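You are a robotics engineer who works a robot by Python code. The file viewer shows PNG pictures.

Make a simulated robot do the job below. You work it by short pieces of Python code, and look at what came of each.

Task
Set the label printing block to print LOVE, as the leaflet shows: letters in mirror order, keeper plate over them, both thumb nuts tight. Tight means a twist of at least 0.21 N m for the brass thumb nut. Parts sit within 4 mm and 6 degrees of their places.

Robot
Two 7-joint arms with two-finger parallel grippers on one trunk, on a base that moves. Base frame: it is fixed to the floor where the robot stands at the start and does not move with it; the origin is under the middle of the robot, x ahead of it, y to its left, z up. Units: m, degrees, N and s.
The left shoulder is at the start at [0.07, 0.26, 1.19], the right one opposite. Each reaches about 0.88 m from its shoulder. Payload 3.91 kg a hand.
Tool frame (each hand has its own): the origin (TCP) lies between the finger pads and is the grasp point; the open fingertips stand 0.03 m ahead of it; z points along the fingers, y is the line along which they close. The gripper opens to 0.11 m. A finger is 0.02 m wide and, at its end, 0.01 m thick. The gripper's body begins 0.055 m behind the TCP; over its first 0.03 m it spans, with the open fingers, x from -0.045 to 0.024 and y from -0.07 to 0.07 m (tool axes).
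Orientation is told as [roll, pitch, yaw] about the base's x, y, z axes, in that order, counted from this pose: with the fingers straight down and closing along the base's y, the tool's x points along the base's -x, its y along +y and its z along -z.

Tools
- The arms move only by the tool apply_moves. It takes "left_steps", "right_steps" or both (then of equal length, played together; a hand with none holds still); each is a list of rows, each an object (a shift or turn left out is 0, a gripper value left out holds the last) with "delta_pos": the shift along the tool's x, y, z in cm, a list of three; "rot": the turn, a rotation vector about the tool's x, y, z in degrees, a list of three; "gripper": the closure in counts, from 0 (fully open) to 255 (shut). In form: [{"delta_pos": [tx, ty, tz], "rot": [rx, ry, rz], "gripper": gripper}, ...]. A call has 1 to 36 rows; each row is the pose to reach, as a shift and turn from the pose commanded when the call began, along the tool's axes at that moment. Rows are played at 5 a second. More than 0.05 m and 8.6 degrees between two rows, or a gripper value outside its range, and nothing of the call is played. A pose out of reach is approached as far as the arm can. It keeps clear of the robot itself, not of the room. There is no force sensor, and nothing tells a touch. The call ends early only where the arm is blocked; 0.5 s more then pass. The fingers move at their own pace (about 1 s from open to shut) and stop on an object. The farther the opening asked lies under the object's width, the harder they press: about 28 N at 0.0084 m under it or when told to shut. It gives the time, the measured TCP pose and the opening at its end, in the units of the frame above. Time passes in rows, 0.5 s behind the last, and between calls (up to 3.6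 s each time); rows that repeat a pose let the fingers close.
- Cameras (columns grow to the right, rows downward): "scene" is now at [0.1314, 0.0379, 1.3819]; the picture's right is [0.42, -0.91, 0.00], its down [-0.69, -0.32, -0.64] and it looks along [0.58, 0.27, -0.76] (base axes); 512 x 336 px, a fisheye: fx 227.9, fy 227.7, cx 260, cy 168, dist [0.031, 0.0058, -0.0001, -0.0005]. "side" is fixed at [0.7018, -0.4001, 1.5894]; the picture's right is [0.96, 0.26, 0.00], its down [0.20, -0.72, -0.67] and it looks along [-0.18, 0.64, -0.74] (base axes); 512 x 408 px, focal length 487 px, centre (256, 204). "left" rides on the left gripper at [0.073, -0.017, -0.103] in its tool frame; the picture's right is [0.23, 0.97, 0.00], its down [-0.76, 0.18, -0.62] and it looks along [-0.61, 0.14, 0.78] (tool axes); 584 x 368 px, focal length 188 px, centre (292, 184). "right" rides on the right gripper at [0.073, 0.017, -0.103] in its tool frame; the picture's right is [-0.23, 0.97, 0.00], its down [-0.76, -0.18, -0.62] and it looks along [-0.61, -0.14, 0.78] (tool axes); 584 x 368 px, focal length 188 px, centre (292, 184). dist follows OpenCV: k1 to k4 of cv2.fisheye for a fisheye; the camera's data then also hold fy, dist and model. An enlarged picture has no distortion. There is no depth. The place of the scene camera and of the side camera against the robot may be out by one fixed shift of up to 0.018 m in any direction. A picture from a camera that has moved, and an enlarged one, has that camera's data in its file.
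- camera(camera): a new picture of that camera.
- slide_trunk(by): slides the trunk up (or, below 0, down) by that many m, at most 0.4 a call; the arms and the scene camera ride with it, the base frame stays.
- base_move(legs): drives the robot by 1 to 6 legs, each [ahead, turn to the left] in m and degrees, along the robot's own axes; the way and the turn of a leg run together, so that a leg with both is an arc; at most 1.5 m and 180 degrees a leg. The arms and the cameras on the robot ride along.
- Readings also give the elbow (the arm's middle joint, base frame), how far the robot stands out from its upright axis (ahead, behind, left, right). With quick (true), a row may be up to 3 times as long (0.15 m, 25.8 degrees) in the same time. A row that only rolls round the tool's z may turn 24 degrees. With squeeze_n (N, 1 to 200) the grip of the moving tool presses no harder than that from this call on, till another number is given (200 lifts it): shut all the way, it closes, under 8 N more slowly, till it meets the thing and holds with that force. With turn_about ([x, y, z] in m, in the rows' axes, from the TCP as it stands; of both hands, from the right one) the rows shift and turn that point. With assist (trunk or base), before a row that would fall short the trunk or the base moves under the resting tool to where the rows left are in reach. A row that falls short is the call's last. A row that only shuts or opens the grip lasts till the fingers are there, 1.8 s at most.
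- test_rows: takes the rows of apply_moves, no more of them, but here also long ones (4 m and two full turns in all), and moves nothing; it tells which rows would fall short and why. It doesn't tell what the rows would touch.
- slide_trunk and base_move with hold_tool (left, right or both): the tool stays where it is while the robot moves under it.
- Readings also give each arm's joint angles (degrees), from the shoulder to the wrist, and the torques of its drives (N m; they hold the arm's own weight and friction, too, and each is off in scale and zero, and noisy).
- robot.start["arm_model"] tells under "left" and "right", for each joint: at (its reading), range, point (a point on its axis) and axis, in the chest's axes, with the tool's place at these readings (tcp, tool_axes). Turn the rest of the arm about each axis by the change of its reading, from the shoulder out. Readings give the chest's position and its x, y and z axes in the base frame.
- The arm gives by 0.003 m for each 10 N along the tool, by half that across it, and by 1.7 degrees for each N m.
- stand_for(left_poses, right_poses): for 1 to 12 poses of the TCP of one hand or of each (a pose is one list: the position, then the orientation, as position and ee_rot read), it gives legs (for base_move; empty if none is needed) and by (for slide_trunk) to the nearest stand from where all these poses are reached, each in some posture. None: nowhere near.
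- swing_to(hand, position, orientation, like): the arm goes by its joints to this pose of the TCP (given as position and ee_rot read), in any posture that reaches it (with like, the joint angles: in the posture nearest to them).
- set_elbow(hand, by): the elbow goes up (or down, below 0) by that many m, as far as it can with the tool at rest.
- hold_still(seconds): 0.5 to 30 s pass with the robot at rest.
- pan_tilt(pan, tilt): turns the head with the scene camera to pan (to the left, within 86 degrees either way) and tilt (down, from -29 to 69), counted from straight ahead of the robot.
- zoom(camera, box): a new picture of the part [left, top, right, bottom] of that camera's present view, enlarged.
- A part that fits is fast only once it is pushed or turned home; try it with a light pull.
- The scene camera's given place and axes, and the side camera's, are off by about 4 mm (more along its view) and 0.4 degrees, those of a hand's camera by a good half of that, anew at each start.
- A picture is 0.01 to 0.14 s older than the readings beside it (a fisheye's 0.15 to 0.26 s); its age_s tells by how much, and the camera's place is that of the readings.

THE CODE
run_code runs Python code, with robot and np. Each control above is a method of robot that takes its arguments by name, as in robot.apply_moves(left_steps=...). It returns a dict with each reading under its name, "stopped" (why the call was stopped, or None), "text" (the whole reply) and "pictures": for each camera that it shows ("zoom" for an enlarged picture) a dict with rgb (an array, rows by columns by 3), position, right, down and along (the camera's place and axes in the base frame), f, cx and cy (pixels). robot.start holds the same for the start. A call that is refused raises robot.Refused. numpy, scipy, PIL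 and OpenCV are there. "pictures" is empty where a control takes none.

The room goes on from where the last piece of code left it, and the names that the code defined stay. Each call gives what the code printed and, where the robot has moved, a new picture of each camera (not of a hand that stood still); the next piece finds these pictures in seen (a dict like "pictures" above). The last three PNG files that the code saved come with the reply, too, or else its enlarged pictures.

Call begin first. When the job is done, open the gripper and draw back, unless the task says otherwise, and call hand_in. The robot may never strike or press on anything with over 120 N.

Request:
begin()

```text
The code runs in /workdir/runs/start0.
time_s: 0.0
left_position: [0.5136, 0.3703, 1.0422]
left_ee_rot: [0.0, 0.0, 0.1]
left_finger_gap: 0.1101
left_joint angles: [119.9, 45.9, -114.7, 101.4, -83.7, 19.5, 142.1]
left_joint torques: [28.38, -6.26, 5.7, -1.68, -0.03, 0.27, 0.21]
left_elbow: [0.3229, 0.5147, 1.3181]
right_position: [0.3155, -0.0289, 1.1491]
right_ee_rot: [0.0, -0.1, -0.1]
right_finger_gap: 0.1101
right_joint angles: [123.3, 5.3, -74.8, 125.2, -83.1, 37.0, -143.2]
right_joint torques: [20.99, 1.85, 8.48, -2.59, -0.08, 0.07, -0.09]
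right_elbow: [0.3837, -0.2656, 1.4042]
trunk travel left (down, up): [-0.7, 0.24]
robot x, y, heading: [0.0006, -0.0004, 0.1]
stands out: [0.568, 0.284, 0.593, 0.343]
chest position: [0.0002, 0.0001, 1.188]
chest axes: [[1.0, 0.0, -0.0002], [0.0, 1.0, -0.0002], [0.0002, 0.0002, 1.0]]
head pan, tilt: [24.9, 49.9]
at 0 s; pictures: scene, right, left, side
```

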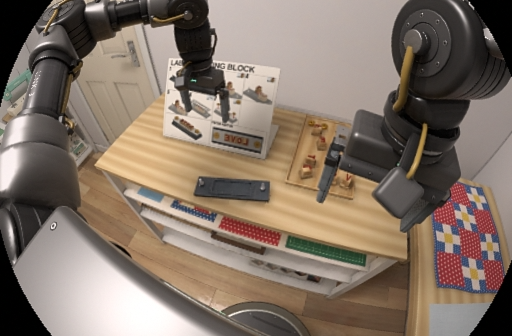

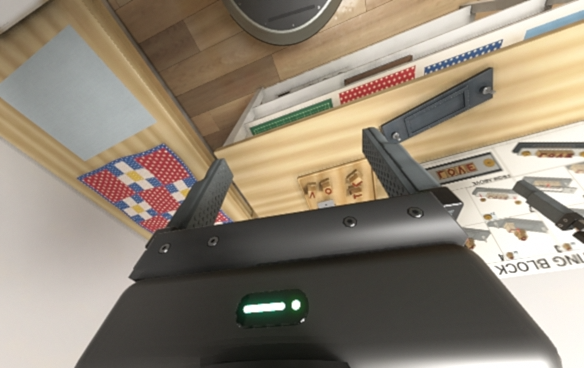

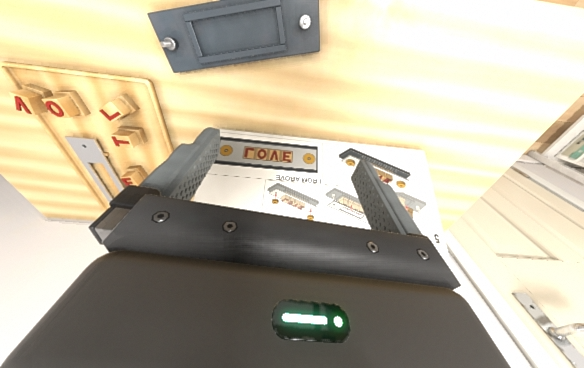

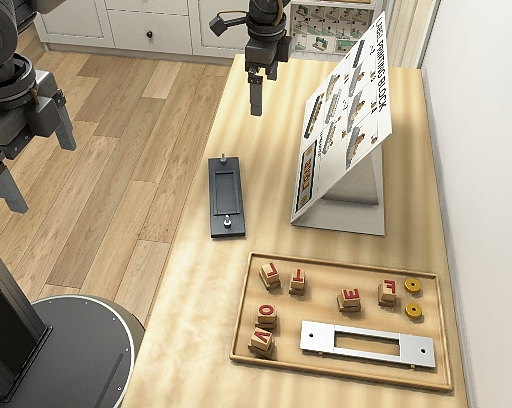

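```python
from PIL import Image
import json
def save(p,name):
    Image.fromarray(p['rgb']).save(name)
print(robot.start.keys())
print(robot.start['arm_model'])
for k,v in robot.start['pictures'].items(): print(k,{a:b for a,b in v.items() if a!='rgb'})
z=robot.zoom(camera='scene',box=[155,50,290,165]); save(z['pictures']['zoom'],'a.png')
z=robot.zoom(camera='side',box=[220,240,460,400]); save(z['pictures']['zoom'],'b.png')
z=robot.zoom(camera='side',box=[180,140,280,250]); save(z['pictures']['zoom'],'c.png')
print(z['text'])
```

```text
dict_keys(['stopped', 'text', 'time_s', 'left_position', 'left_ee_rot', 'left_finger_gap', 'left_joint angles', 'left_joint torques', 'left_elbow', 'right_position', 'right_ee_rot', 'right_finger_gap', 'right_joint angles', 'right_joint torques', 'right_elbow', 'trunk travel left (down, up)', 'robot x, y, heading', 'stands out', 'chest position', 'chest axes', 'head pan, tilt', 'pictures', 'arm_model'])
{'left': {'at': [119.94, 45.92, -114.72, 101.4, -83.65, 19.46, 142.12], 'range': [[-66.0, 170.0], [-23.0, 147.0], [-147.0, 147.0], [2.0, 144.0], [-84.0, 84.0], [-115.0, 115.0], [-172.0, 172.0]], 'point': [[0.0698, 0.1876, 0.0001], [0.0698, 0.26, 0.0001], [0.1382, 0.3415, 0.0396], [0.3219, 0.5122, 0.1305], [0.4934, 0.3534, 0.1166], [0.5138, 0.3693, 0.0435], [0.5138, 0.3693, -0.0115]], 'axis': [[0.0, -1.0, -0.0002], [-0.4993, -0.0001, 0.8664], [-0.6028, -0.7183, -0.3475], [0.1933, 0.291, -0.937], [-0.7439, -0.5792, -0.3334], [-0.6144, 0.789, 0.0003], [0.0, -0.0003, 1.0]], 'slides': [False, False, False, False, False, False, False], 'tcp': [0.5138, 0.3694, -0.1465], 'tool_axes': [[-1.0, -0.0005, 0.0], [-0.0005, 1.0, 0.0003], [0.0, 0.0003, -1.0]]}, 'right': {'at': [123.34, 5.31, -74.83, 125.19, -83.06, 36.96, -143.18], 'range': [[-66.0, 170.0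], [-23.0, 147.0], [-147.0, 147.0], [2.0, 144.0], [-84.0, 84.0], [-115.0, 115.0], [-172.0, 172.0]], 'point': [[0.0698, -0.188, 0.0001], [0.0698, -0.2603, 0.0], [0.1642, -0.2709, 0.0622], [0.3824, -0.2656, 0.2155], [0.2779, -0.0561, 0.2117], [0.3152, -0.0282, 0.1498], [0.3153, -0.0282, 0.0948]], 'axis': [[0.0, -1.0, -0.0002], [0.5498, 0.0001, -0.8353], [0.8317, -0.0927, 0.5474], [-0.5508, -0.2607, 0.7929], [0.6398, 0.4781, 0.6017], [-0.5985, 0.8011, -0.0001], [0.0005, 0.0003, -1.0]], 'slides': [False, False, False, False, False, False, False], 'tcp': [0.3153, -0.0282, -0.0402], 'tool_axes': [[-1.0, 0.001, -0.0005], [0.001, 1.0, 0.0003], [0.0005, 0.0003, -1.0]]}}
scene {'position': array([0.1314, 0.0379, 1.3819]), 'right': array([ 4.217e-01, -9.068e-01,  1.000e-04]), 'down': array([-0.6936, -0.3226, -0.6441]), 'along': array([ 0.5841,  0.2716, -0.7649]), 'f': 227.9, 'cx': 260.0, 'cy': 168.0, 'fy': 227.7, 'dist': array([ 0.031 ,  0.0058, -0.0001, -0.0005]), 'model': 'fisheye', 'age_s': 0.189}
right {'position': array([ 0.2422, -0.0097,  1.2519]), 'right': array([2.283e-01, 9.736e-01, 9.000e-04]), 'down': array([ 0.7613, -0.1791,  0.623 ]), 'along': array([ 0.6068, -0.1416, -0.7822]), 'f': 188.1, 'cx': 292.0, 'cy': 184.0, 'age_s': 0.049}
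left {'position': array([0.4416, 0.3531, 1.147 ]), 'right': array([-0.2268,  0.9739,  0.0024]), 'down': array([0.7626, 0.1761, 0.6224]), 'along': array([ 0.6057,  0.143 , -0.7827]), 'f': 188.1, 'cx': 292.0, 'cy': 184.0, 'age_s': 0.027}
side {'position': array([ 0.7018, -0.4001,  1.5894]), 'right': array([0.9649, 0.2626, 0.    ]), 'down': array([ 0.1955, -0.7181, -0.6679]), 'along': array([-0.1754,  0.6444, -0.7443]), 'f': 487.4, 'cx': 256.0, 'cy': 204.0, 'age_s': 0.106}
3.71 times; it has an f, cx and cy of its own
at 0 s; pictures: a.png, b.png, c.png
```

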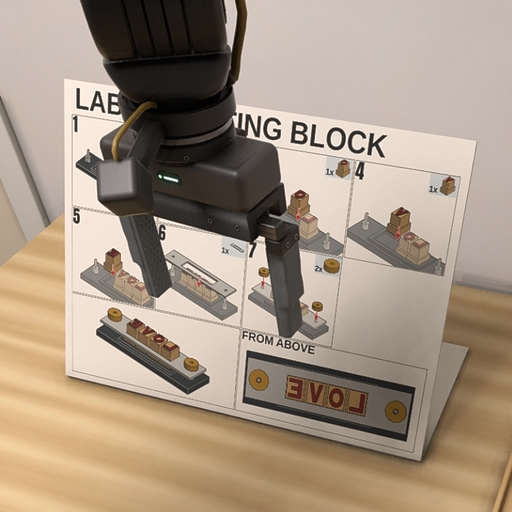

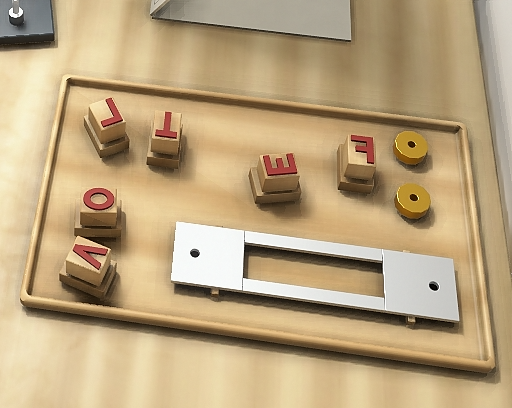

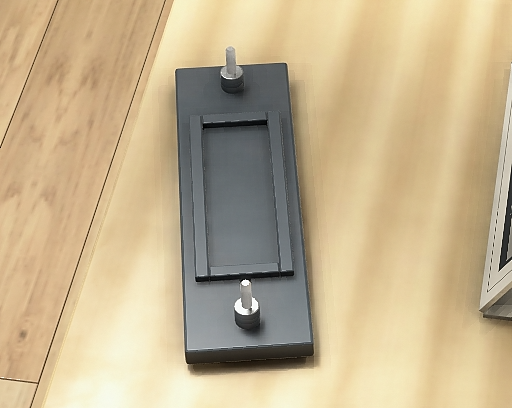

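```python
from scipy.spatial.transform import Rotation as Rot, Slerp
import cv2
R0=np.array([[-1,0,0],[0,1,0],[0,0,-1.]])
def rpy2R(rpy): return Rot.from_euler('xyz',rpy,degrees=True).as_matrix()@R0
def R2rpy(R): return Rot.from_matrix(R@R0.T).as_euler('xyz',degrees=True)
S={'last':robot.start}
def pose(h,r=None):
    r=r or S['last']
    return np.array(r[h+'_position'],float), rpy2R(r[h+'_ee_rot'])
def brief(r,hs=('left','right')):
    for h in hs:
        print(h,r[h+'_position'],r[h+'_ee_rot'],'gap',r[h+'_finger_gap'],'q',r[h+'_joint angles'],'tau',r[h+'_joint torques'])
    print('t',r['time_s'],'stopped',r['stopped'])
def rows_to(p0,Ra,p1,Rb,step=0.03,astep=7,grip=None,n=None):
    dp=Ra.T@(p1-p0); rv=Rot.from_matrix(Ra.T@Rb).as_rotvec(degrees=True)
    if n is None: n=int(max(1,np.ceil(np.linalg.norm(dp)/step),np.ceil(np.linalg.norm(rv)/astep)))
    rows=[]
    for i in range(1,n+1):
        r={'delta_pos':(dp*100*i/n).tolist(),'rot':(rv*i/n).tolist()}
        if grip is not None: r['gripper']=grip
        rows.append(r)
    return rows
def goto(h,p,rpy=None,step=0.03,astep=7,grip=None,hold=0,quiet=False,**kw):
    p0,Ra=pose(h)
    Rb=Ra if rpy is None else (rpy2R(rpy) if np.shape(rpy)==(3,) else rpy)
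    rows=rows_to(p0,Ra,np.array(p,float),Rb,step,astep,grip)
    rows+= [rows[-1]]*hold
    r=robot.apply_moves(**{h+'_steps':rows},**kw)
    S['last']=r
    if not quiet: brief(r,(h,))
    return r
r=goto('left',[0.40,0.52,1.10],[0,0,0])
print(r['text'])
z=robot.zoom(camera='scene',box=[155,50,290,165]); save(z['pictures']['zoom'],'a.png')
z=robot.zoom(camera='scene',box=[160,65,225,125]); save(z['pictures']['zoom'],'b.png')
z=robot.zoom(camera='scene',box=[205,100,280,160]); save(z['pictures']['zoom'],'c.png')
```

```text
left [0.4146, 0.5014, 1.093] [0.0, 0.1, 0.1] gap 0.1101 q [153.3, 59.8, -146.2, 109.0, -84.0, 26.3, 125.9] tau [18.4, -16.66, 5.76, -2.29, 0.05, 0.35, 0.26]
t 1.9 stopped None
time_s: 1.9
left_position: [0.4146, 0.5014, 1.093]
left_ee_rot: [0.0, 0.1, 0.1]
left_finger_gap: 0.1101
left_joint angles: [153.3, 59.8, -146.2, 109.0, -84.0, 26.3, 125.9]
left_joint torques: [18.4, -16.66, 5.76, -2.29, 0.05, 0.35, 0.26]
left_elbow: [0.1861, 0.581, 1.3589]
left hand out of reach, approached as far as the arm can: row 7 (row 7: joint 3, 5 at its end (1 is at the shoulder); short by 0.024 m and 0.0 degrees)
right_position: [0.3165, -0.0281, 1.1487]
right_ee_rot: [0.0, -0.1, -0.1]
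right_finger_gap: 0.1101
right_joint angles: [123.4, 5.3, -74.9, 125.1, -83.1, 37.0, -143.3]
right_joint torques: [21.38, 1.53, 8.26, -2.81, -0.08, 0.15, -0.08]
right_elbow: [0.3837, -0.2656, 1.4042]
left joints allow a turn about the tool's z of: [290.0, -40.0]
trunk travel left (down, up): [-0.7, 0.24]
robot x, y, heading: [0.0006, -0.0004, 0.1]
stands out: [0.469, 0.284, 0.661, 0.343]
chest position: [0.0012, 0.0002, 1.1892]
chest axes: [[1.0, -0.0001, -0.0007], [0.0001, 1.0, -0.0001], [0.0007, 0.0001, 1.0]]
head pan, tilt: [24.9, 49.9]
at 2 s; pictures: scene, left, side, a.png, b.png, c.png
```

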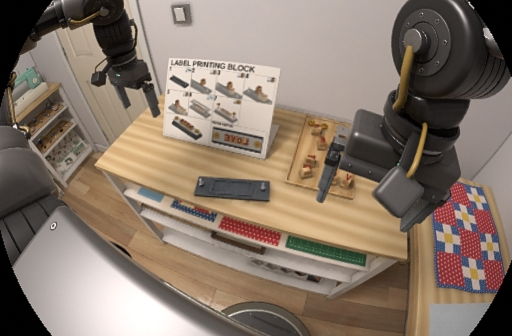

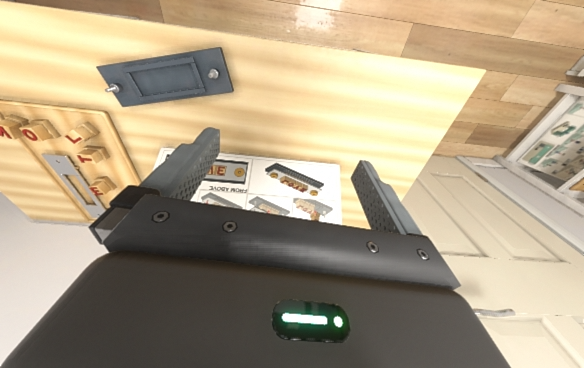

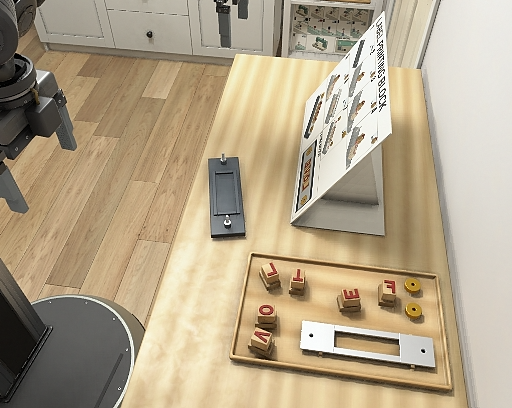

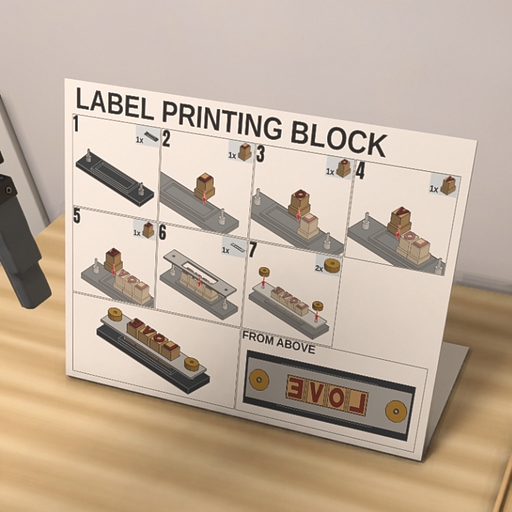

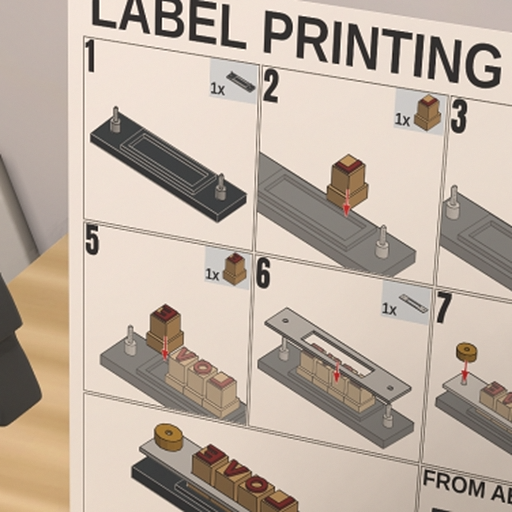

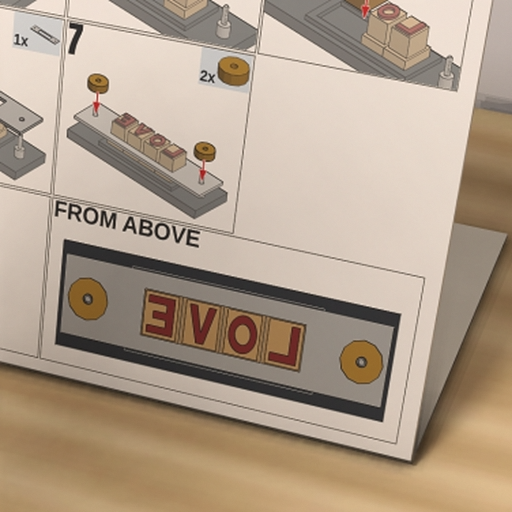

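```python
def ray(p,uv):
    u,v=uv
    if p.get('model')=='fisheye':
        K=np.array([[p['f'],0,p['cx']],[0,p['fy'],p['cy']],[0,0,1]])
        x,y=cv2.fisheye.undistortPoints(np.array([[[u,v]]],float),K,np.array(p['dist']))[0,0]
    else:
        x=(u-p['cx'])/p['f']; y=(v-p['cy'])/p['f']
    d=p['right']*x+p['down']*y+p['along']
    return p['position'],d/np.linalg.norm(d)
def proj(p,X):
    d=np.array(X,float)-p['position']
    x,y,z=d@p['right'],d@p['down'],d@p['along']
    return np.stack([p['cx']+p['f']*x/z,p['cy']+p['f']*y/z],-1)
def onz(p,uv,z):
    o,d=ray(p,uv); return o+d*(z-o[2])/d[2]
def tri(obs):
    A=np.zeros((3,3));b=np.zeros(3);rs=[]
    for p,uv in obs:
        o,d=ray(p,uv); M=np.eye(3)-np.outer(d,d); A+=M;b+=M@o; rs.append((o,M))
    X=np.linalg.solve(A,b)
    return X,[round(float(np.linalg.norm(M@(X-o))),4) for o,M in rs]
def Z(cam,box,name=None):
    z=robot.zoom(camera=cam,box=[float(b) for b in box]); p=z['pictures']['zoom']
    if name: save(p,name)
    return p
np.set_printoptions(precision=4,suppress=True)
zs1=Z('scene',[185,150,280,225],'a.png')
zs2=Z('side',[180,140,280,250],'b.png')
zs3=Z('left',[85,20,245,120],'c.png')
for p in (zs1,zs2,zs3): print({a:b for a,b in p.items() if a!='rgb'},p['rgb'].shape)
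```

```text
{'position': array([0.1321, 0.0378, 1.3814]), 'right': array([ 0.4216, -0.9068, -0.0002]), 'down': array([-0.6939, -0.3225, -0.6438]), 'along': array([ 0.5837,  0.2716, -0.7652]), 'f': 1171.3, 'cx': 406.7, 'cy': 149.1, 'age_s': 0.202} (512, 512, 3)
{'position': array([ 0.7018, -0.4001,  1.5894]), 'right': array([0.9649, 0.2626, 0.    ]), 'down': array([ 0.1955, -0.7181, -0.6679]), 'along': array([-0.1754,  0.6444, -0.7443]), 'f': 1807.9, 'cx': 352.4, 'cy': 237.4, 'age_s': 0.119} (408, 512, 3)
{'position': array([0.3433, 0.4851, 1.1962]), 'right': array([-0.2274,  0.9738, -0.0006]), 'down': array([0.7617, 0.1783, 0.6229]), 'along': array([ 0.6067,  0.1413, -0.7823]), 'f': 686.4, 'cx': 755.5, 'cy': 600.1, 'age_s': 0.04} (368, 584, 3)
at 2 s; pictures: a.png, b.png, c.png
```

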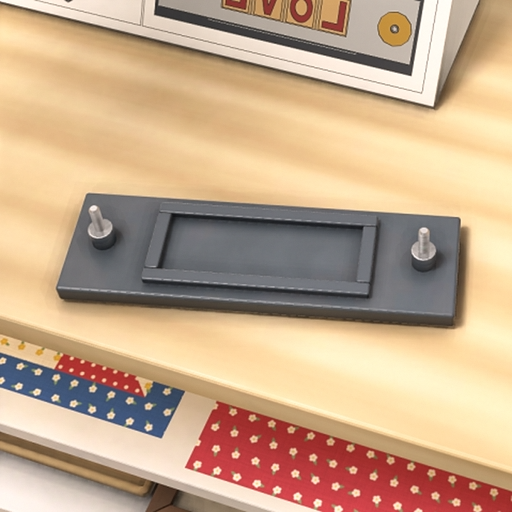

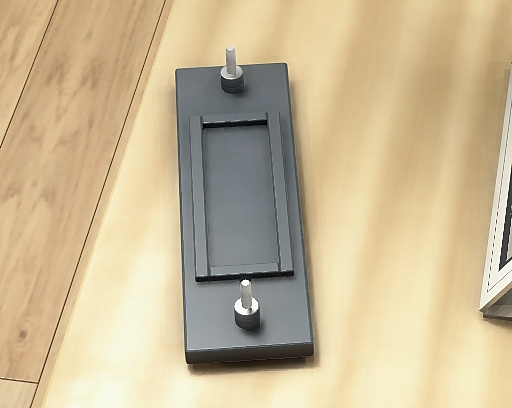

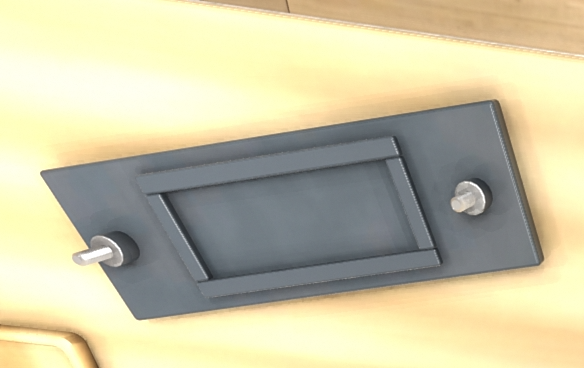

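```python
print('studL top',tri([(zs1,(93,208)),(zs2,(230,49)),(zs3,(457,205))]))
print('studR top',tri([(zs1,(424,231)),(zs2,(246,283)),(zs3,(77,259))]))
print('corner near-left',tri([(zs1,(57,288)),(zs2,(176,69)),(zs3,(495,101))]))
print('corner far-left',tri([(zs1,(88,194)),(zs2,(287,64)),(zs3,(538,264))]))
print('corner near-right',tri([(zs1,(453,316)),(zs2,(185,351)),(zs3,(41,172))]))
print('corner far-right',tri([(zs1,(460,217)),(zs2,(313,344)),(zs3,(137,319))]))
zt=Z('side',[220,240,460,400],'b.png')
for n,uv in dict(L=(107,110),T=(167,124),O=(99,198),V=(88,255),E=(279,163),F=(361,149)).items(): print(n,onz(zt,uv,0.87))
for n,uv in dict(n1=(411,144),n2=(413,197),h1=(195,253),h2=(434,286)).items(): print(n,onz(zt,uv,0.85))
```

```text
studL top (array([0.4203, 0.3677, 0.8531]), [0.0005, 0.0041, 0.0037])
studR top (array([0.485 , 0.1935, 0.8503]), [0.0022, 0.0039, 0.0034])
corner near-left (array([0.3819, 0.3742, 0.8206]), [0.0007, 0.0046, 0.0043])
corner far-left (array([0.4458, 0.3963, 0.8216]), [0.0002, 0.0031, 0.0031])
corner near-right (array([0.4594, 0.164 , 0.8188]), [0.0024, 0.005, 0.0044])
corner far-right (array([0.5238, 0.1873, 0.8189]), [0.0026, 0.004, 0.0033])
L [0.5967 0.0815 0.87  ]
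T [0.6477 0.081  0.87  ]
O [0.6108 0.0001 0.87  ]
V [ 0.6148 -0.0485  0.87  ]
E [0.7416 0.0683 0.87  ]
F [0.8037 0.0987 0.87  ]
n1 [0.8463 0.1284 0.85  ]
n2 [0.8506 0.0781 0.85  ]
h1 [ 0.6914 -0.0155  0.85  ]
h2 [0.8699 0.0052 0.85  ]
at 2 s; pictures: b.png
```

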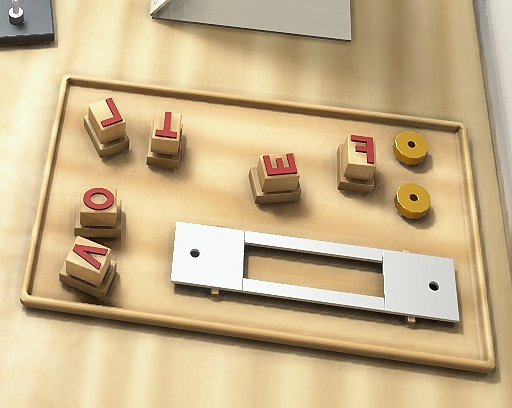

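```python
sc=robot.camera(camera='scene')['pictures']['scene']; sd=robot.camera(camera='side')['pictures']['side']
zT=0.808
for n,uv in dict(fl=(95,166),fr=(408,260),bl=(160,97),mid=(250,223),trayfl=(286,182),trayfr=(352,199),traybl=(307,115),leafl=(164,137),leafr=(266,159),rt=(415,230),rt2=(420,330)).items(): print('scene',n,onz(sc,uv,zT))
for n,uv in dict(fl=(235,55),bl=(421,69),f2=(122,407),b2=(467,407),t1=(251,252),t2=(439,275),t3=(451,390),t4=(230,358),leaf1=(291,224),leaf2=(385,235)).items(): print('side',n,onz(sd,uv,zT))
print('leaf top R',tri([(sc,(280,68)),(sd,(392,132))]))
print('leaf top L',tri([(sc,(168,58)),(sd,(383,12))]))
for h in ('left','right'):
  for name,P in dict(nut=[[0.85,0.13,0.83,0,0,15],[0.85,0.08,0.83,0,0,15]],letters=[[0.6,0.09,0.85,0,0,15],[0.61,-0.04,0.85,0,0,15],[0.74,0.08,0.85,0,0,15]],block=[[0.42,0.37,0.85,0,0,20],[0.485,0.19,0.85,0,0,20]]).items():
    print(h,name,robot.stand_for(**{h+'_poses':P})['text'])
  print(h,'all',robot.stand_for(**{h+'_poses':[[0.85,0.13,0.83,0,0,15],[0.85,0.08,0.83,0,0,15],[0.6,0.09,0.85,0,0,15],[0.61,-0.04,0.85,0,0,15],[0.42,0.37,0.85,0,0,20],[0.485,0.19,0.85,0,0,20]]})['text'])
```

```text
scene fl [0.3039 0.8373 0.808 ]
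scene fr [ 0.4371 -0.2827  0.808 ]
scene bl [0.7825 0.8989 0.808 ]
scene mid [0.3768 0.1823 0.808 ]
scene trayfl [0.5518 0.143  0.808 ]
scene trayfr [ 0.5757 -0.0707  0.808 ]
scene traybl [0.9203 0.1845 0.808 ]
scene leafl [0.5548 0.656  0.808 ]
scene leafr [0.6144 0.2397 0.808 ]
scene rt [ 0.5441 -0.2984  0.808 ]
scene rt2 [ 0.2512 -0.3571  0.808 ]
side fl [0.3014 0.8334 0.808 ]
side bl [0.8375 0.9023 0.808 ]
side f2 [ 0.4273 -0.1914  0.808 ]
side b2 [ 0.9492 -0.0493  0.808 ]
side t1 [0.5416 0.1507 0.808 ]
side t2 [0.9018 0.1926 0.808 ]
side t3 [ 0.9249 -0.0283  0.808 ]
side t4 [ 0.5668 -0.0701  0.808 ]
side leaf1 [0.6025 0.2417 0.808 ]
side leaf2 [0.7936 0.2636 0.808 ]
leaf top R (array([0.7539, 0.2585, 1.0754]), [0.0017, 0.0017])
leaf top L (array([0.7007, 0.6739, 1.0748]), [0.0039, 0.0039])
left nut legs: [[0.075, 0.0], [0.0, -60.0]]
by: 0.0
left letters legs: [[0.0, -30.0]]
by: -0.1
left block legs: [[-0.075, 0.0]]
by: 0.0
left all legs: [[0.0, -45.0], [0.1061, 0.0], [0.0, -15.0]]
by: 0.0
right nut legs: [[0.0, 45.0], [0.1061, 0.0], [0.0, 15.0]]
by: 0.0
right letters legs: [[0.0, 45.0], [0.1061, 0.0], [0.0, -15.0]]
by: 0.0
right block legs: [[0.0, -90.0], [-0.225, 0.0], [0.0, 90.0]]
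by: 0.0
right all legs: [[0.075, 0.0], [0.0, 60.0]]
by: -0.1
at 2 s; pictures: scene, side
```

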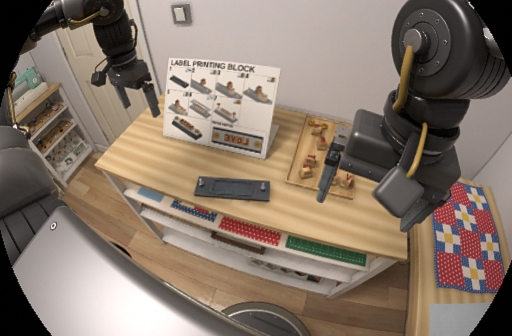

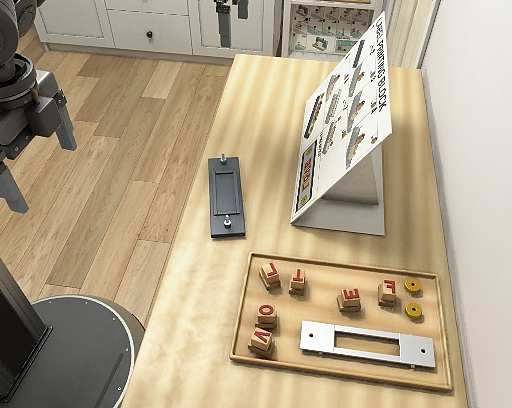

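```python
from scipy.optimize import least_squares
AM=robot.start['arm_model']
def rodr(a,t):
    K=np.array([[0,-a[2],a[1]],[a[2],0,-a[0]],[-a[1],a[0],0]]);return np.eye(3)+np.sin(t)*K+(1-np.cos(t))*K@K
for h in AM:
    AM[h]['ax']=[np.array(a)/np.linalg.norm(a) for a in AM[h]['axis']]; AM[h]['pt']=np.array(AM[h]['point'])
def fk(h,q,full=False):
    m=AM[h];R=np.eye(3);t=np.zeros(3);pts=[];axs=[]
    for i in range(7):
        pts.append(R@m['pt'][i]+t);axs.append(R@m['ax'][i])
        Ri=rodr(m['ax'][i],np.radians(q[i]-m['at'][i]));ti=m['pt'][i]-Ri@m['pt'][i]
        t=R@ti+t;R=R@Ri
    p=R@np.array(m['tcp'])+t;Rt=R@np.array(m['tool_axes']).T
    return (p,Rt,np.array(pts),np.array(axs)) if full else (p,Rt)
print(fk('left',r['left_joint angles']))
def ik(h,p,R,q0,margin=4,free_roll=False,w=0.0):
    rg=np.array(AM[h]['range']);lo=rg[:,0]+margin;hi=rg[:,1]-margin
    def f(q):
        a,B=fk(h,q)
        e=(B[:,2]-R[:,2]) if free_roll else Rot.from_matrix(B@R.T).as_rotvec()
        return np.r_[(a-p),e*0.3,w*(q-q0)]
    s=least_squares(f,np.clip(q0,lo+.01,hi-.01),bounds=(lo,hi),max_nfev=60)
    return s.x,np.linalg.norm(s.fun[:6])
def tochest(P,stand):
    x,y,hd,z=stand;Rz=Rot.from_euler('z',hd,degrees=True).as_matrix()
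    return Rz.T@(np.array(P)-[x,y,z]),Rz
pts=dict(n1=[0.85,0.14,0.84],n2=[0.855,0.09,0.84],L=[0.595,0.1,0.85],V=[0.61,-0.04,0.85],E=[0.745,0.085,0.85],pl=[0.78,0.01,0.84],sL=[0.42,0.37,0.86],sR=[0.485,0.19,0.86])
import time;t0=time.time()
for h,stands in (('right',[(0.075,0,30,1.19),(0.075,0,45,1.19),(0.075,0,60,1.19),(0.075,0,45,1.09),(0.075,0,60,1.09),(0.075,0,60,1.29)]),('left',[(0.075,0,-30,1.19),(0.075,0,-45,1.19),(0.075,0,-30,1.09),(0.075,0,-60,1.19)])):
  for st in stands:
    out=[]
    for n,P in pts.items():
        pc,Rz=tochest(P,st)
        q,e=ik(h,pc,R0,np.array(AM[h]['at']),free_roll=True)
        out.append(f'{n}:{e*1000:.0f}')
    print(h,st,' '.join(out))
print(time.time()-t0)
```

```text
(array([ 0.4149,  0.5019, -0.0953]), array([[-1.    ,  0.0004,  0.0007],
       [ 0.0004,  1.    , -0.0001],
       [-0.0007, -0.0001, -1.    ]]))
right (0.075, 0, 30, 1.19) n1:28 n2:14 L:0 V:0 E:0 pl:0 sL:25 sR:0
right (0.075, 0, 45, 1.19) n1:0 n2:0 L:0 V:0 E:0 pl:0 sL:0 sR:0
right (0.075, 0, 60, 1.19) n1:0 n2:0 L:0 V:0 E:0 pl:0 sL:0 sR:0
right (0.075, 0, 45, 1.09) n1:0 n2:0 L:0 V:0 E:0 pl:0 sL:0 sR:0
right (0.075, 0, 60, 1.09) n1:0 n2:0 L:0 V:69 E:0 pl:21 sL:0 sR:1
right (0.075, 0, 60, 1.29) n1:0 n2:0 L:0 V:0 E:0 pl:0 sL:0 sR:0
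left (0.075, 0, -30, 1.19) n1:0 n2:0 L:0 V:0 E:0 pl:0 sL:22 sR:39
left (0.075, 0, -45, 1.19) n1:0 n2:0 L:0 V:0 E:0 pl:0 sL:4 sR:60
left (0.075, 0, -30, 1.09) n1:0 n2:0 L:0 V:0 E:0 pl:0 sL:51 sR:71
left (0.075, 0, -60, 1.19) n1:0 n2:0 L:0 V:0 E:0 pl:0 sL:23 sR:55
4.378485679626465
at 2 s; pictures: none, as the robot has not moved
```

```python
from scipy.optimize import minimize
def best_margin(h,pc,q0):
    rg=np.array(AM[h]['range'])[:6]
    def con(x):
        a,B=fk(h,np.r_[x[:6],0]);return np.r_[(a-pc)*100,B[:2,2]*30]
    s=minimize(lambda x:-x[6],np.r_[q0[:6],0],constraints=[dict(type='eq',fun=con),dict(type='ineq',fun=lambda x:np.r_[x[:6]-rg[:,0]-x[6],rg[:,1]-x[:6]-x[6]])],method='SLSQP',options=dict(maxiter=80))
    return s.x, np.linalg.norm(con(s.x))
for st in [(0.075,0,45,1.19),(0.075,0,52,1.19),(0.075,0,60,1.19),(0.075,0,52,1.25),(0.075,0,52,1.14),(0.06,0.06,52,1.19),(0.06,0.10,45,1.19),(0.06,0.10,52,1.22)]:
    out=[]
    for n,P in pts.items():
        pc,Rz=tochest(P,st)
        q,e=ik('right',pc,R0,np.array(AM['right']['at']),free_roll=True)
        x,e=best_margin('right',pc,q)
        out.append(f'{n}:{x[6]:.0f}'+('!' if e>0.1 else ''))
    pc,Rz=tochest(pts['sL'],st);q,e=ik('left',pc,R0,np.array(AM['left']['at']),free_roll=True);x,e=best_margin('left',pc,q)
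    print(st,' '.join(out),'left@sL',round(x[6]),round(e,2))
print(tri([(sc,(265,302)),(sd,(146,338))]))
for z in (0.15,0.2,0.25,0.3): print(z,[np.linalg.norm(onz(sd,uv,z)[:2]).round(3) for uv in [(146,338),(130,312),(90,297),(135,380)]],[np.linalg.norm(onz(sc,uv,z)[:2]).round(3) for uv in [(265,302),(230,308),(300,316)]])
```

```text
(0.075, 0, 45, 1.19) n1:20 n2:21 L:22 V:14 E:22 pl:22 sL:17 sR:24 left@sL 22 0.0
(0.075, 0, 52, 1.19) n1:21 n2:21 L:19 V:9 E:21 pl:20 sL:25 sR:17 left@sL 14 0.0
(0.075, 0, 60, 1.19) n1:21 n2:20 L:13 V:7 E:18 pl:16 sL:25 sR:10 left@sL 3 0.0
(0.075, 0, 52, 1.25) n1:25 n2:26 L:24 V:16 E:25 pl:26 sL:24 sR:23 left@sL 13 0.0
(0.075, 0, 52, 1.14) n1:18 n2:18 L:15 V:5 E:17 pl:15 sL:25 sR:13 left@sL 14 0.0
(0.06, 0.06, 52, 1.19) n1:21 n2:21 L:15 V:11 E:19 pl:18 sL:25 sR:9 left@sL 8 0.0
(0.06, 0.1, 45, 1.19) n1:21 n2:21 L:17 V:12 E:20 pl:20 sL:26 sR:9 left@sL 12 0.0
(0.06, 0.1, 52, 1.22) n1:23 n2:23 L:15 V:15 E:21 pl:22 sL:25 sR:6 left@sL 5 0.0
(array([0.2566, 0.0822, 0.4007]), [0.0177, 0.0177])
0.15 [np.float64(0.267), np.float64(0.287), np.float64(0.298), np.float64(0.21)] [np.float64(0.285), np.float64(0.278), np.float64(0.299)]
0.2 [np.float64(0.265), np.float64(0.272), np.float64(0.269), np.float64(0.222)] [np.float64(0.279), np.float64(0.272), np.float64(0.291)]
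0.25 [np.float64(0.265), np.float64(0.261), np.float64(0.243), np.float64(0.236)] [np.float64(0.273), np.float64(0.265), np.float64(0.284)]
0.3 [np.float64(0.269), np.float64(0.253), np.float64(0.218), np.float64(0.252)] [np.float64(0.267), np.float64(0.258), np.float64(0.276)]
at 2 s; pictures: none, as the robot has not moved
```

```python
r=robot.slide_trunk(by=0.05);S['last']=r
r=robot.base_move(legs=[[0.0,48.0]]);S['last']=r;print(r['robot x, y, heading'],r['stopped'])
r=robot.base_move(legs=[[0.0,-48.0],[0.065,0],[0,48]]) if False else r
print(r['text'])
```

```text
[0.0018, -0.0028, 48.5] None
time_s: 6.0
left_position: [-0.1035, 0.6421, 1.1441]
left_ee_rot: [0.0, 0.1, 48.8]
left_finger_gap: 0.1101
left_joint angles: [153.6, 59.7, -146.5, 109.1, -84.0, 26.5, 125.9]
left_joint torques: [18.1, -16.87, 5.84, -2.0, -0.07, 0.2, 0.26]
left_elbow: [-0.3126, 0.52, 1.4105]
right_position: [0.229, 0.2193, 1.1989]
right_ee_rot: [0.0, 0.0, 48.7]
right_finger_gap: 0.1101
right_joint angles: [123.6, 5.3, -74.8, 125.0, -83.1, 37.2, -143.4]
right_joint torques: [20.28, 2.41, 8.41, -2.85, 0.01, 0.07, -0.09]
right_elbow: [0.4521, 0.1133, 1.4551]
trunk travel left (down, up): [-0.748, 0.192]
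robot x, y, heading: [0.0018, -0.0028, 48.5]
stands out: [0.468, 0.284, 0.661, 0.343]
chest position: [0.0006, 0.0009, 1.2389]
chest axes: [[0.6591, 0.752, -0.0003], [-0.752, 0.6591, 0.0002], [0.0004, 0.0001, 1.0]]
head pan, tilt: [24.9, 49.9]
at 6 s; pictures: scene, right, left, side
```

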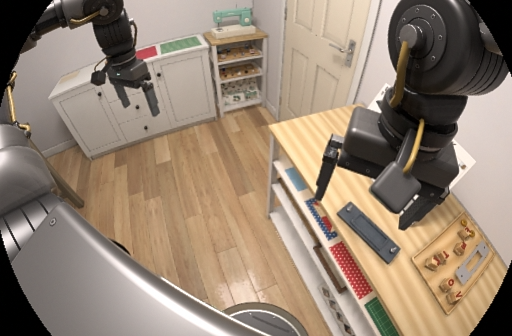

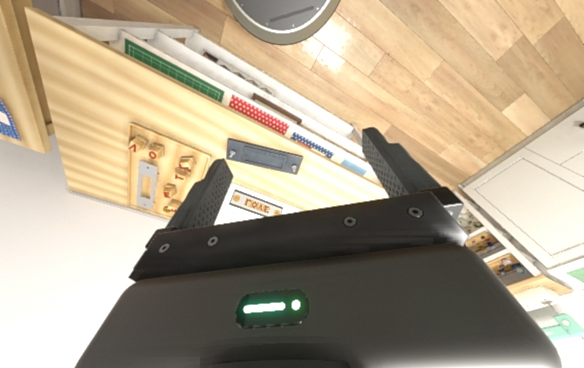

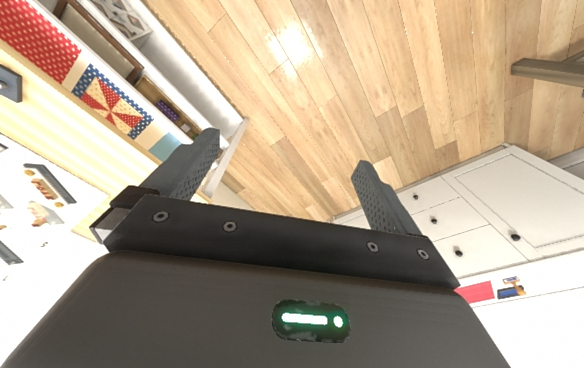

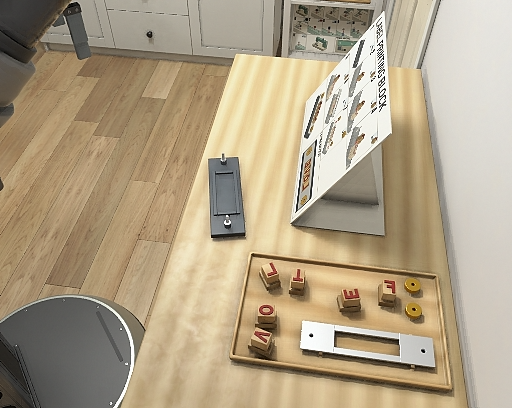

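```python
r=robot.base_move(legs=[[0.0,-48.0],[0.07,0],[0,47.5]]);S['last']=r;print(r['robot x, y, heading'],r['stopped'])
r=robot.pan_tilt(pan=-25,tilt=55);S['last']=r
print(r['text'])
```

```text
[0.0687, -0.0008, 47.6] None
time_s: 13.3
left_position: [-0.0198, 0.6453, 1.1437]
left_ee_rot: [0.0, 0.0, 47.5]
left_finger_gap: 0.1101
left_joint angles: [153.5, 59.7, -146.3, 109.0, -84.1, 26.5, 125.9]
left_joint torques: [19.04, -16.28, 5.74, -2.2, -0.04, 0.2, 0.2]
left_elbow: [-0.2304, 0.5264, 1.4139]
right_position: [0.3036, 0.2144, 1.1996]
right_ee_rot: [0.0, -0.1, 47.4]
right_finger_gap: 0.1101
right_joint angles: [123.6, 5.3, -74.8, 124.9, -83.1, 37.2, -143.4]
right_joint torques: [20.59, 2.34, 8.45, -2.5, -0.06, 0.07, -0.08]
right_elbow: [0.5259, 0.1028, 1.4563]
trunk travel left (down, up): [-0.748, 0.192]
robot x, y, heading: [0.0687, -0.0008, 47.6]
stands out: [0.468, 0.284, 0.661, 0.343]
chest position: [0.0694, 0.0018, 1.238]
chest axes: [[0.6758, 0.737, -0.0001], [-0.737, 0.6758, -0.0002], [-0.0001, 0.0002, 1.0]]
head pan, tilt: [-25.0, 54.9]
at 13 s; pictures: scene, right, left, side
```

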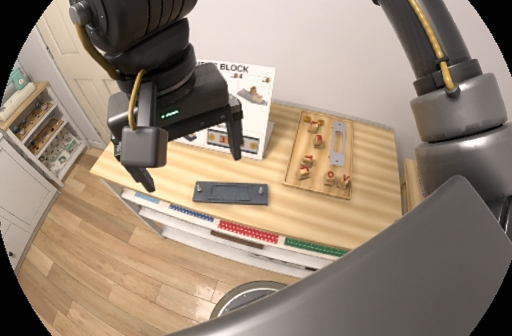

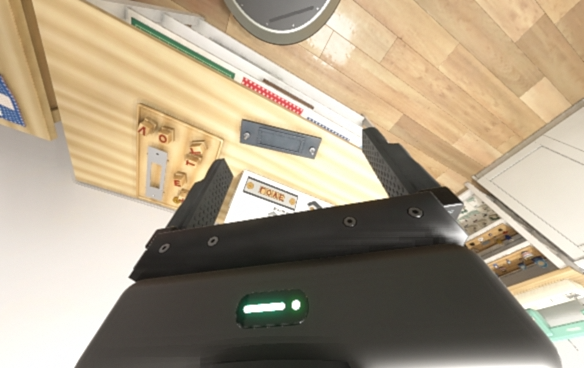

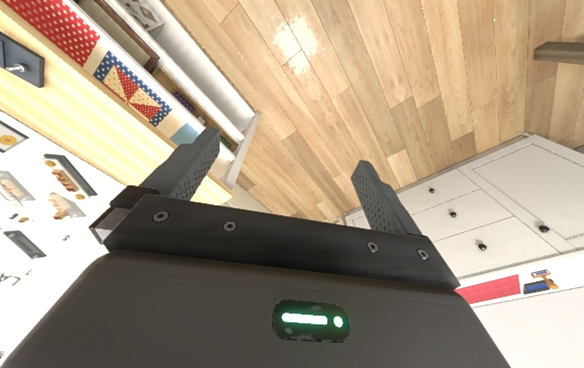

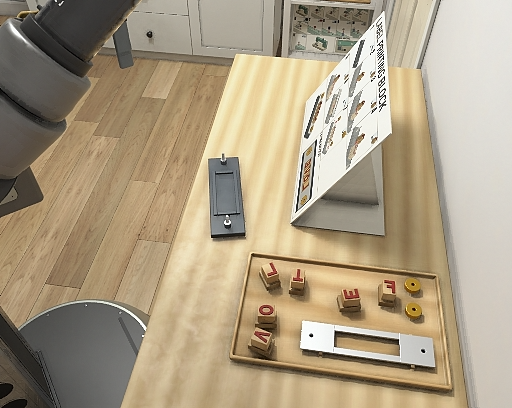

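```python
r=goto('right',[0.44,0.26,1.02],[0,0,20])
print([l for l in r['text'].split('\n') if 'allow' in l or 'reach' in l])
r=goto('right',[0.475,0.288,0.95],[0,0,20])
print([l for l in r['text'].split('\n') if 'allow' in l or 'reach' in l])
```

```text
right [0.4406, 0.2603, 1.0197] [-0.1, 0.0, 20.3] gap 0.1101 q [110.6, 14.0, -108.8, 116.9, -69.0, 11.9, -140.8] tau [28.0, -0.04, 9.38, -0.39, -0.03, 0.01, -0.02]
t 15.3 stopped None
["right joints allow a turn about the tool's z of: [310.0, -30.0]"]
right [0.4745, 0.2883, 0.9503] [-0.2, 0.0, 19.8] gap 0.1101 q [103.2, 12.7, -115.3, 105.3, -65.4, 6.8, -151.1] tau [30.33, 0.11, 9.83, -0.46, -0.03, 0.02, -0.01]
t 16.4 stopped None
["right joints allow a turn about the tool's z of: [320.0, -20.0]"]
at 16 s; pictures: scene, right, side
```

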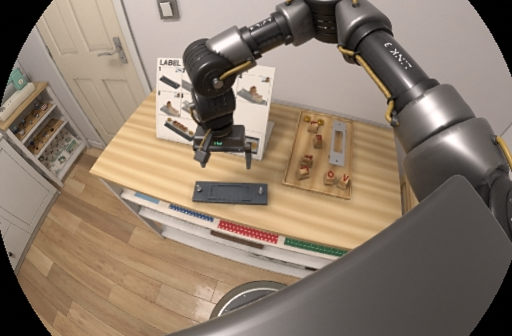

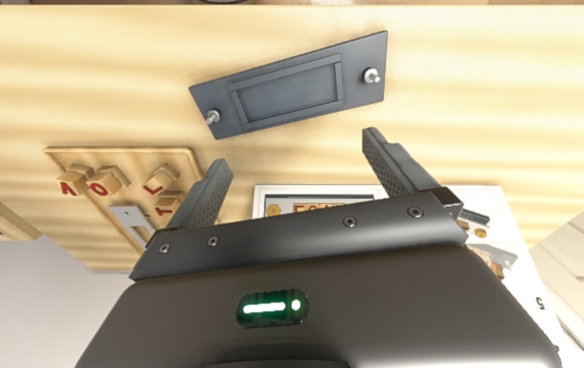

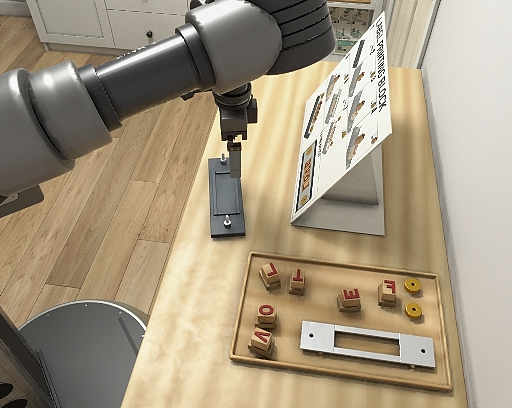

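```python
def look(X,half,name=None,cam='right',aspect=584/368):
    # zoom on a 3D point; half = half width in m
    base=robot.camera(camera=cam)['pictures'][cam] if cam!='right' else curcam('right')
    uv=proj(base,X); d=(np.array(X)-base['position'])@base['along']
    H,W=(368,584) if cam in('left','right') else (408,512)
    w=max(half*base['f']/d,W/12); hh=w*H/W
    l=np.clip(uv[0]-w,0,W-2*w);t=np.clip(uv[1]-hh,0,H-2*hh)
    p=Z(cam,[l,t,l+2*w,t+2*hh],name)
    if cam in('left','right'): p['tcp']=pose(cam)
    return p
CAMT={}
for h in ('left','right'):
    p0,Ra=pose(h,robot.start);c=robot.start['pictures'][h]
    CAMT[h]=(Ra.T@(c['position']-p0),Ra.T@np.array([c['right'],c['down'],c['along']]).T)
print(CAMT)
def curcam(h):
    p0,Ra=pose(h);t,Rc=CAMT[h];M=Ra@Rc
    return dict(position=p0+Ra@t,right=M[:,0],down=M[:,1],along=M[:,2],f=188.1,cx=292.,cy=184.)
def yawto(h,p,yaw,grip=None,quiet=False,step=0.03,**kw):
    # move with an unwrapped yaw change; tool vertical at the end
    p0,Ra=pose(h);y0=R2rpy(Ra)[2]
    y0=y0+360*np.round((S.get('yaw'+h,y0)-y0)/360)
    dy=yaw-y0;dp=np.array(p,float)-p0
    n=int(max(1,np.ceil(np.linalg.norm(dp)/step),np.ceil(abs(dy)/8)))
    nc=int(np.ceil(n/21))
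    for k in range(nc):
        f=(k+1)/nc
        r=goto(h,p0+dp*f,[0,0,y0+dy*f],step=step,astep=8.2,grip=grip,quiet=quiet or k<nc-1,**kw)
        for l in r['text'].split('\n'):
            if 'out of reach' in l or 'block' in l: print(l)
    S['yaw'+h]=yaw
    return r
C=np.array([0.453,0.281,0.825])
cal=[]
yawto('right',[0.453,0.281,0.90],20)
cal.append(look(C,0.14,'a.png'))
yawto('right',[0.453,0.281,0.90],-70)
cal.append(look(C,0.14,'b.png'))
```

```text
{'left': (array([ 0.072 , -0.0171, -0.1048]), array([[ 0.2251, -0.7629, -0.6059],
       [ 0.9743,  0.1748,  0.1419],
       [-0.0024, -0.6224,  0.7827]])), 'right': (array([ 0.0732,  0.0191, -0.1029]), array([[-0.2266, -0.7627, -0.6057],
       [ 0.974 , -0.1778, -0.1405],
       [-0.0005, -0.6217,  0.7833]]))}
right [0.4523, 0.2802, 0.8987] [0.3, 0.0, 19.8] gap 0.1101 q [97.2, 10.8, -117.0, 106.0, -63.2, -0.2, -148.7] tau [29.11, -0.1, 9.22, 0.38, -0.01, 0.07, -0.11]
t 17.3 stopped None
right [0.4535, 0.2826, 0.901] [0.2, 0.1, -70.0] gap 0.1101 q [93.8, 12.2, -110.8, 105.0, -69.7, -1.7, -60.6] tau [28.45, -0.74, 9.26, 0.93, -0.06, 0.1, -0.15]
t 20.0 stopped None
at 20 s; pictures: scene, right, side, a.png, b.png
```

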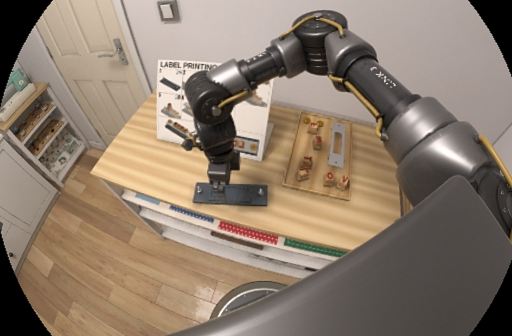

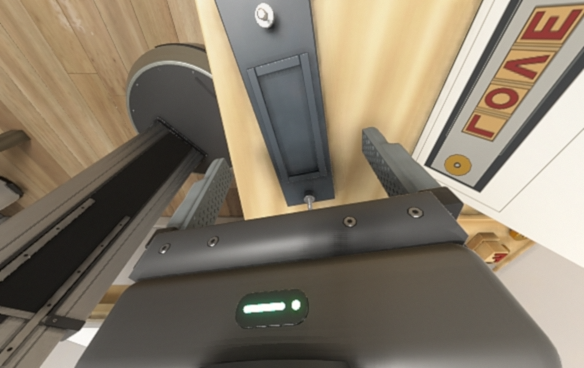

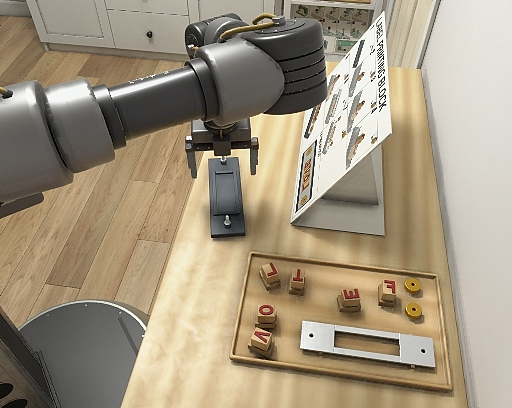

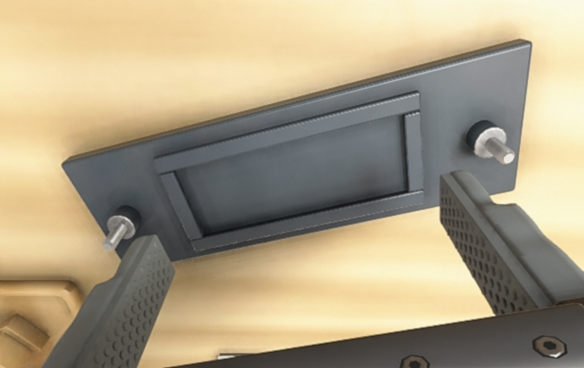

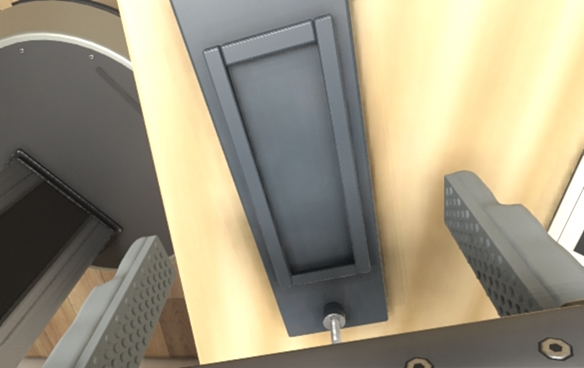

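```python
def relcam(p):
    p0,Ra=p['tcp'];return Ra.T@(p['position']-p0),Rot.from_matrix(CAMT['right'][1].T@Ra.T@np.array([p['right'],p['down'],p['along']]).T).as_rotvec(degrees=True)
for p in cal: print(relcam(p),p['f'],p['cx'],p['cy'])
def hires(cam='right',box=(146,0,438,230),s=4):
    # tile enlarged pictures into one big picture
    H,W=(368,584) if cam in('left','right') else (408,512)
    tw,th=W/s,H/s
    l,t,r_,b=box
    nx=int(np.ceil((r_-l)/(tw-2)));ny=int(np.ceil((b-t)/(th-2)))
    xs=np.linspace(l,r_-tw,nx) if nx>1 else [np.clip((l+r_-tw)/2,0,W-tw)];ys=np.linspace(t,b-th,ny) if ny>1 else [np.clip((t+b-th)/2,0,H-th)]
    f0=188.1 if cam in('left','right') else 487.4
    F=f0*s;cx=(W/2-l)*s;cy=(H/2-t)*s
    out=np.zeros((int((b-t)*s),int((r_-l)*s),3),np.uint8)
    for y in ys:
        for x in xs:
            p=Z(cam,[x,y,x+tw,y+th]);k=F/p['f']
            M=np.array([[k,0,cx-k*p['cx']+0.5*k-0.5],[0,k,cy-k*p['cy']+0.5*k-0.5]])
            w=cv2.warpAffine(p['rgb'],M,out.shape[1::-1],flags=cv2.INTER_LINEAR)
            m=cv2.warpAffine(np.full(p['rgb'].shape[:2],255,np.uint8),M,out.shape[1::-1],flags=cv2.INTER_LINEAR)==255
            out[m]=w[m]
    q=dict(p);q.update(rgb=out,f=F,cx=cx,cy=cy)
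    if cam in('left','right'): q['tcp']=pose(cam)
    return q
t0=time.time()
hb=[hires()];print(time.time()-t0)
save(hb[0],'a.png');print(relcam(hb[0]))
yawto('right',[0.453,0.281,0.90],-160)
hb.append(hires());save(hb[-1],'b.png');print(relcam(hb[-1]))
yawto('right',[0.453,0.281,0.90],-250)
hb.append(hires());save(hb[-1],'c.png');print(relcam(hb[-1]))
```

```text
(array([ 0.073 ,  0.0168, -0.1037]), array([-0.1157, -0.0236,  0.143 ])) 387.7 295.6 288.2
(array([ 0.0739,  0.0169, -0.1038]), array([-0.1291, -0.1186,  0.0406])) 392.5 298.3 289.7
8.555195093154907
(array([ 0.0739,  0.0169, -0.1038]), array([-0.1291, -0.1186,  0.0406]))
right [0.4535, 0.2801, 0.9001] [-0.1, -0.2, -159.9] gap 0.1101 q [91.7, 12.5, -109.2, 104.2, -71.3, -2.8, 28.3] tau [29.79, -0.47, 10.31, 0.99, -0.11, 0.18, -0.06]
t 22.8 stopped None
(array([ 0.0727,  0.0149, -0.1018]), array([-0.0413,  0.1604,  0.189 ]))
right [0.4533, 0.2806, 0.9005] [0.3, 0.0, 110.0] gap 0.1101 q [92.3, 12.2, -110.3, 104.2, -70.2, -2.4, 118.6] tau [28.62, -0.97, 9.7, 0.44, -0.05, 0.07, -0.1]
t 25.6 stopped None
(array([ 0.0727,  0.0178, -0.1029]), array([-0.0332, -0.1384, -0.0742]))
at 26 s; pictures: scene, right, side, a.png, b.png, c.png
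```

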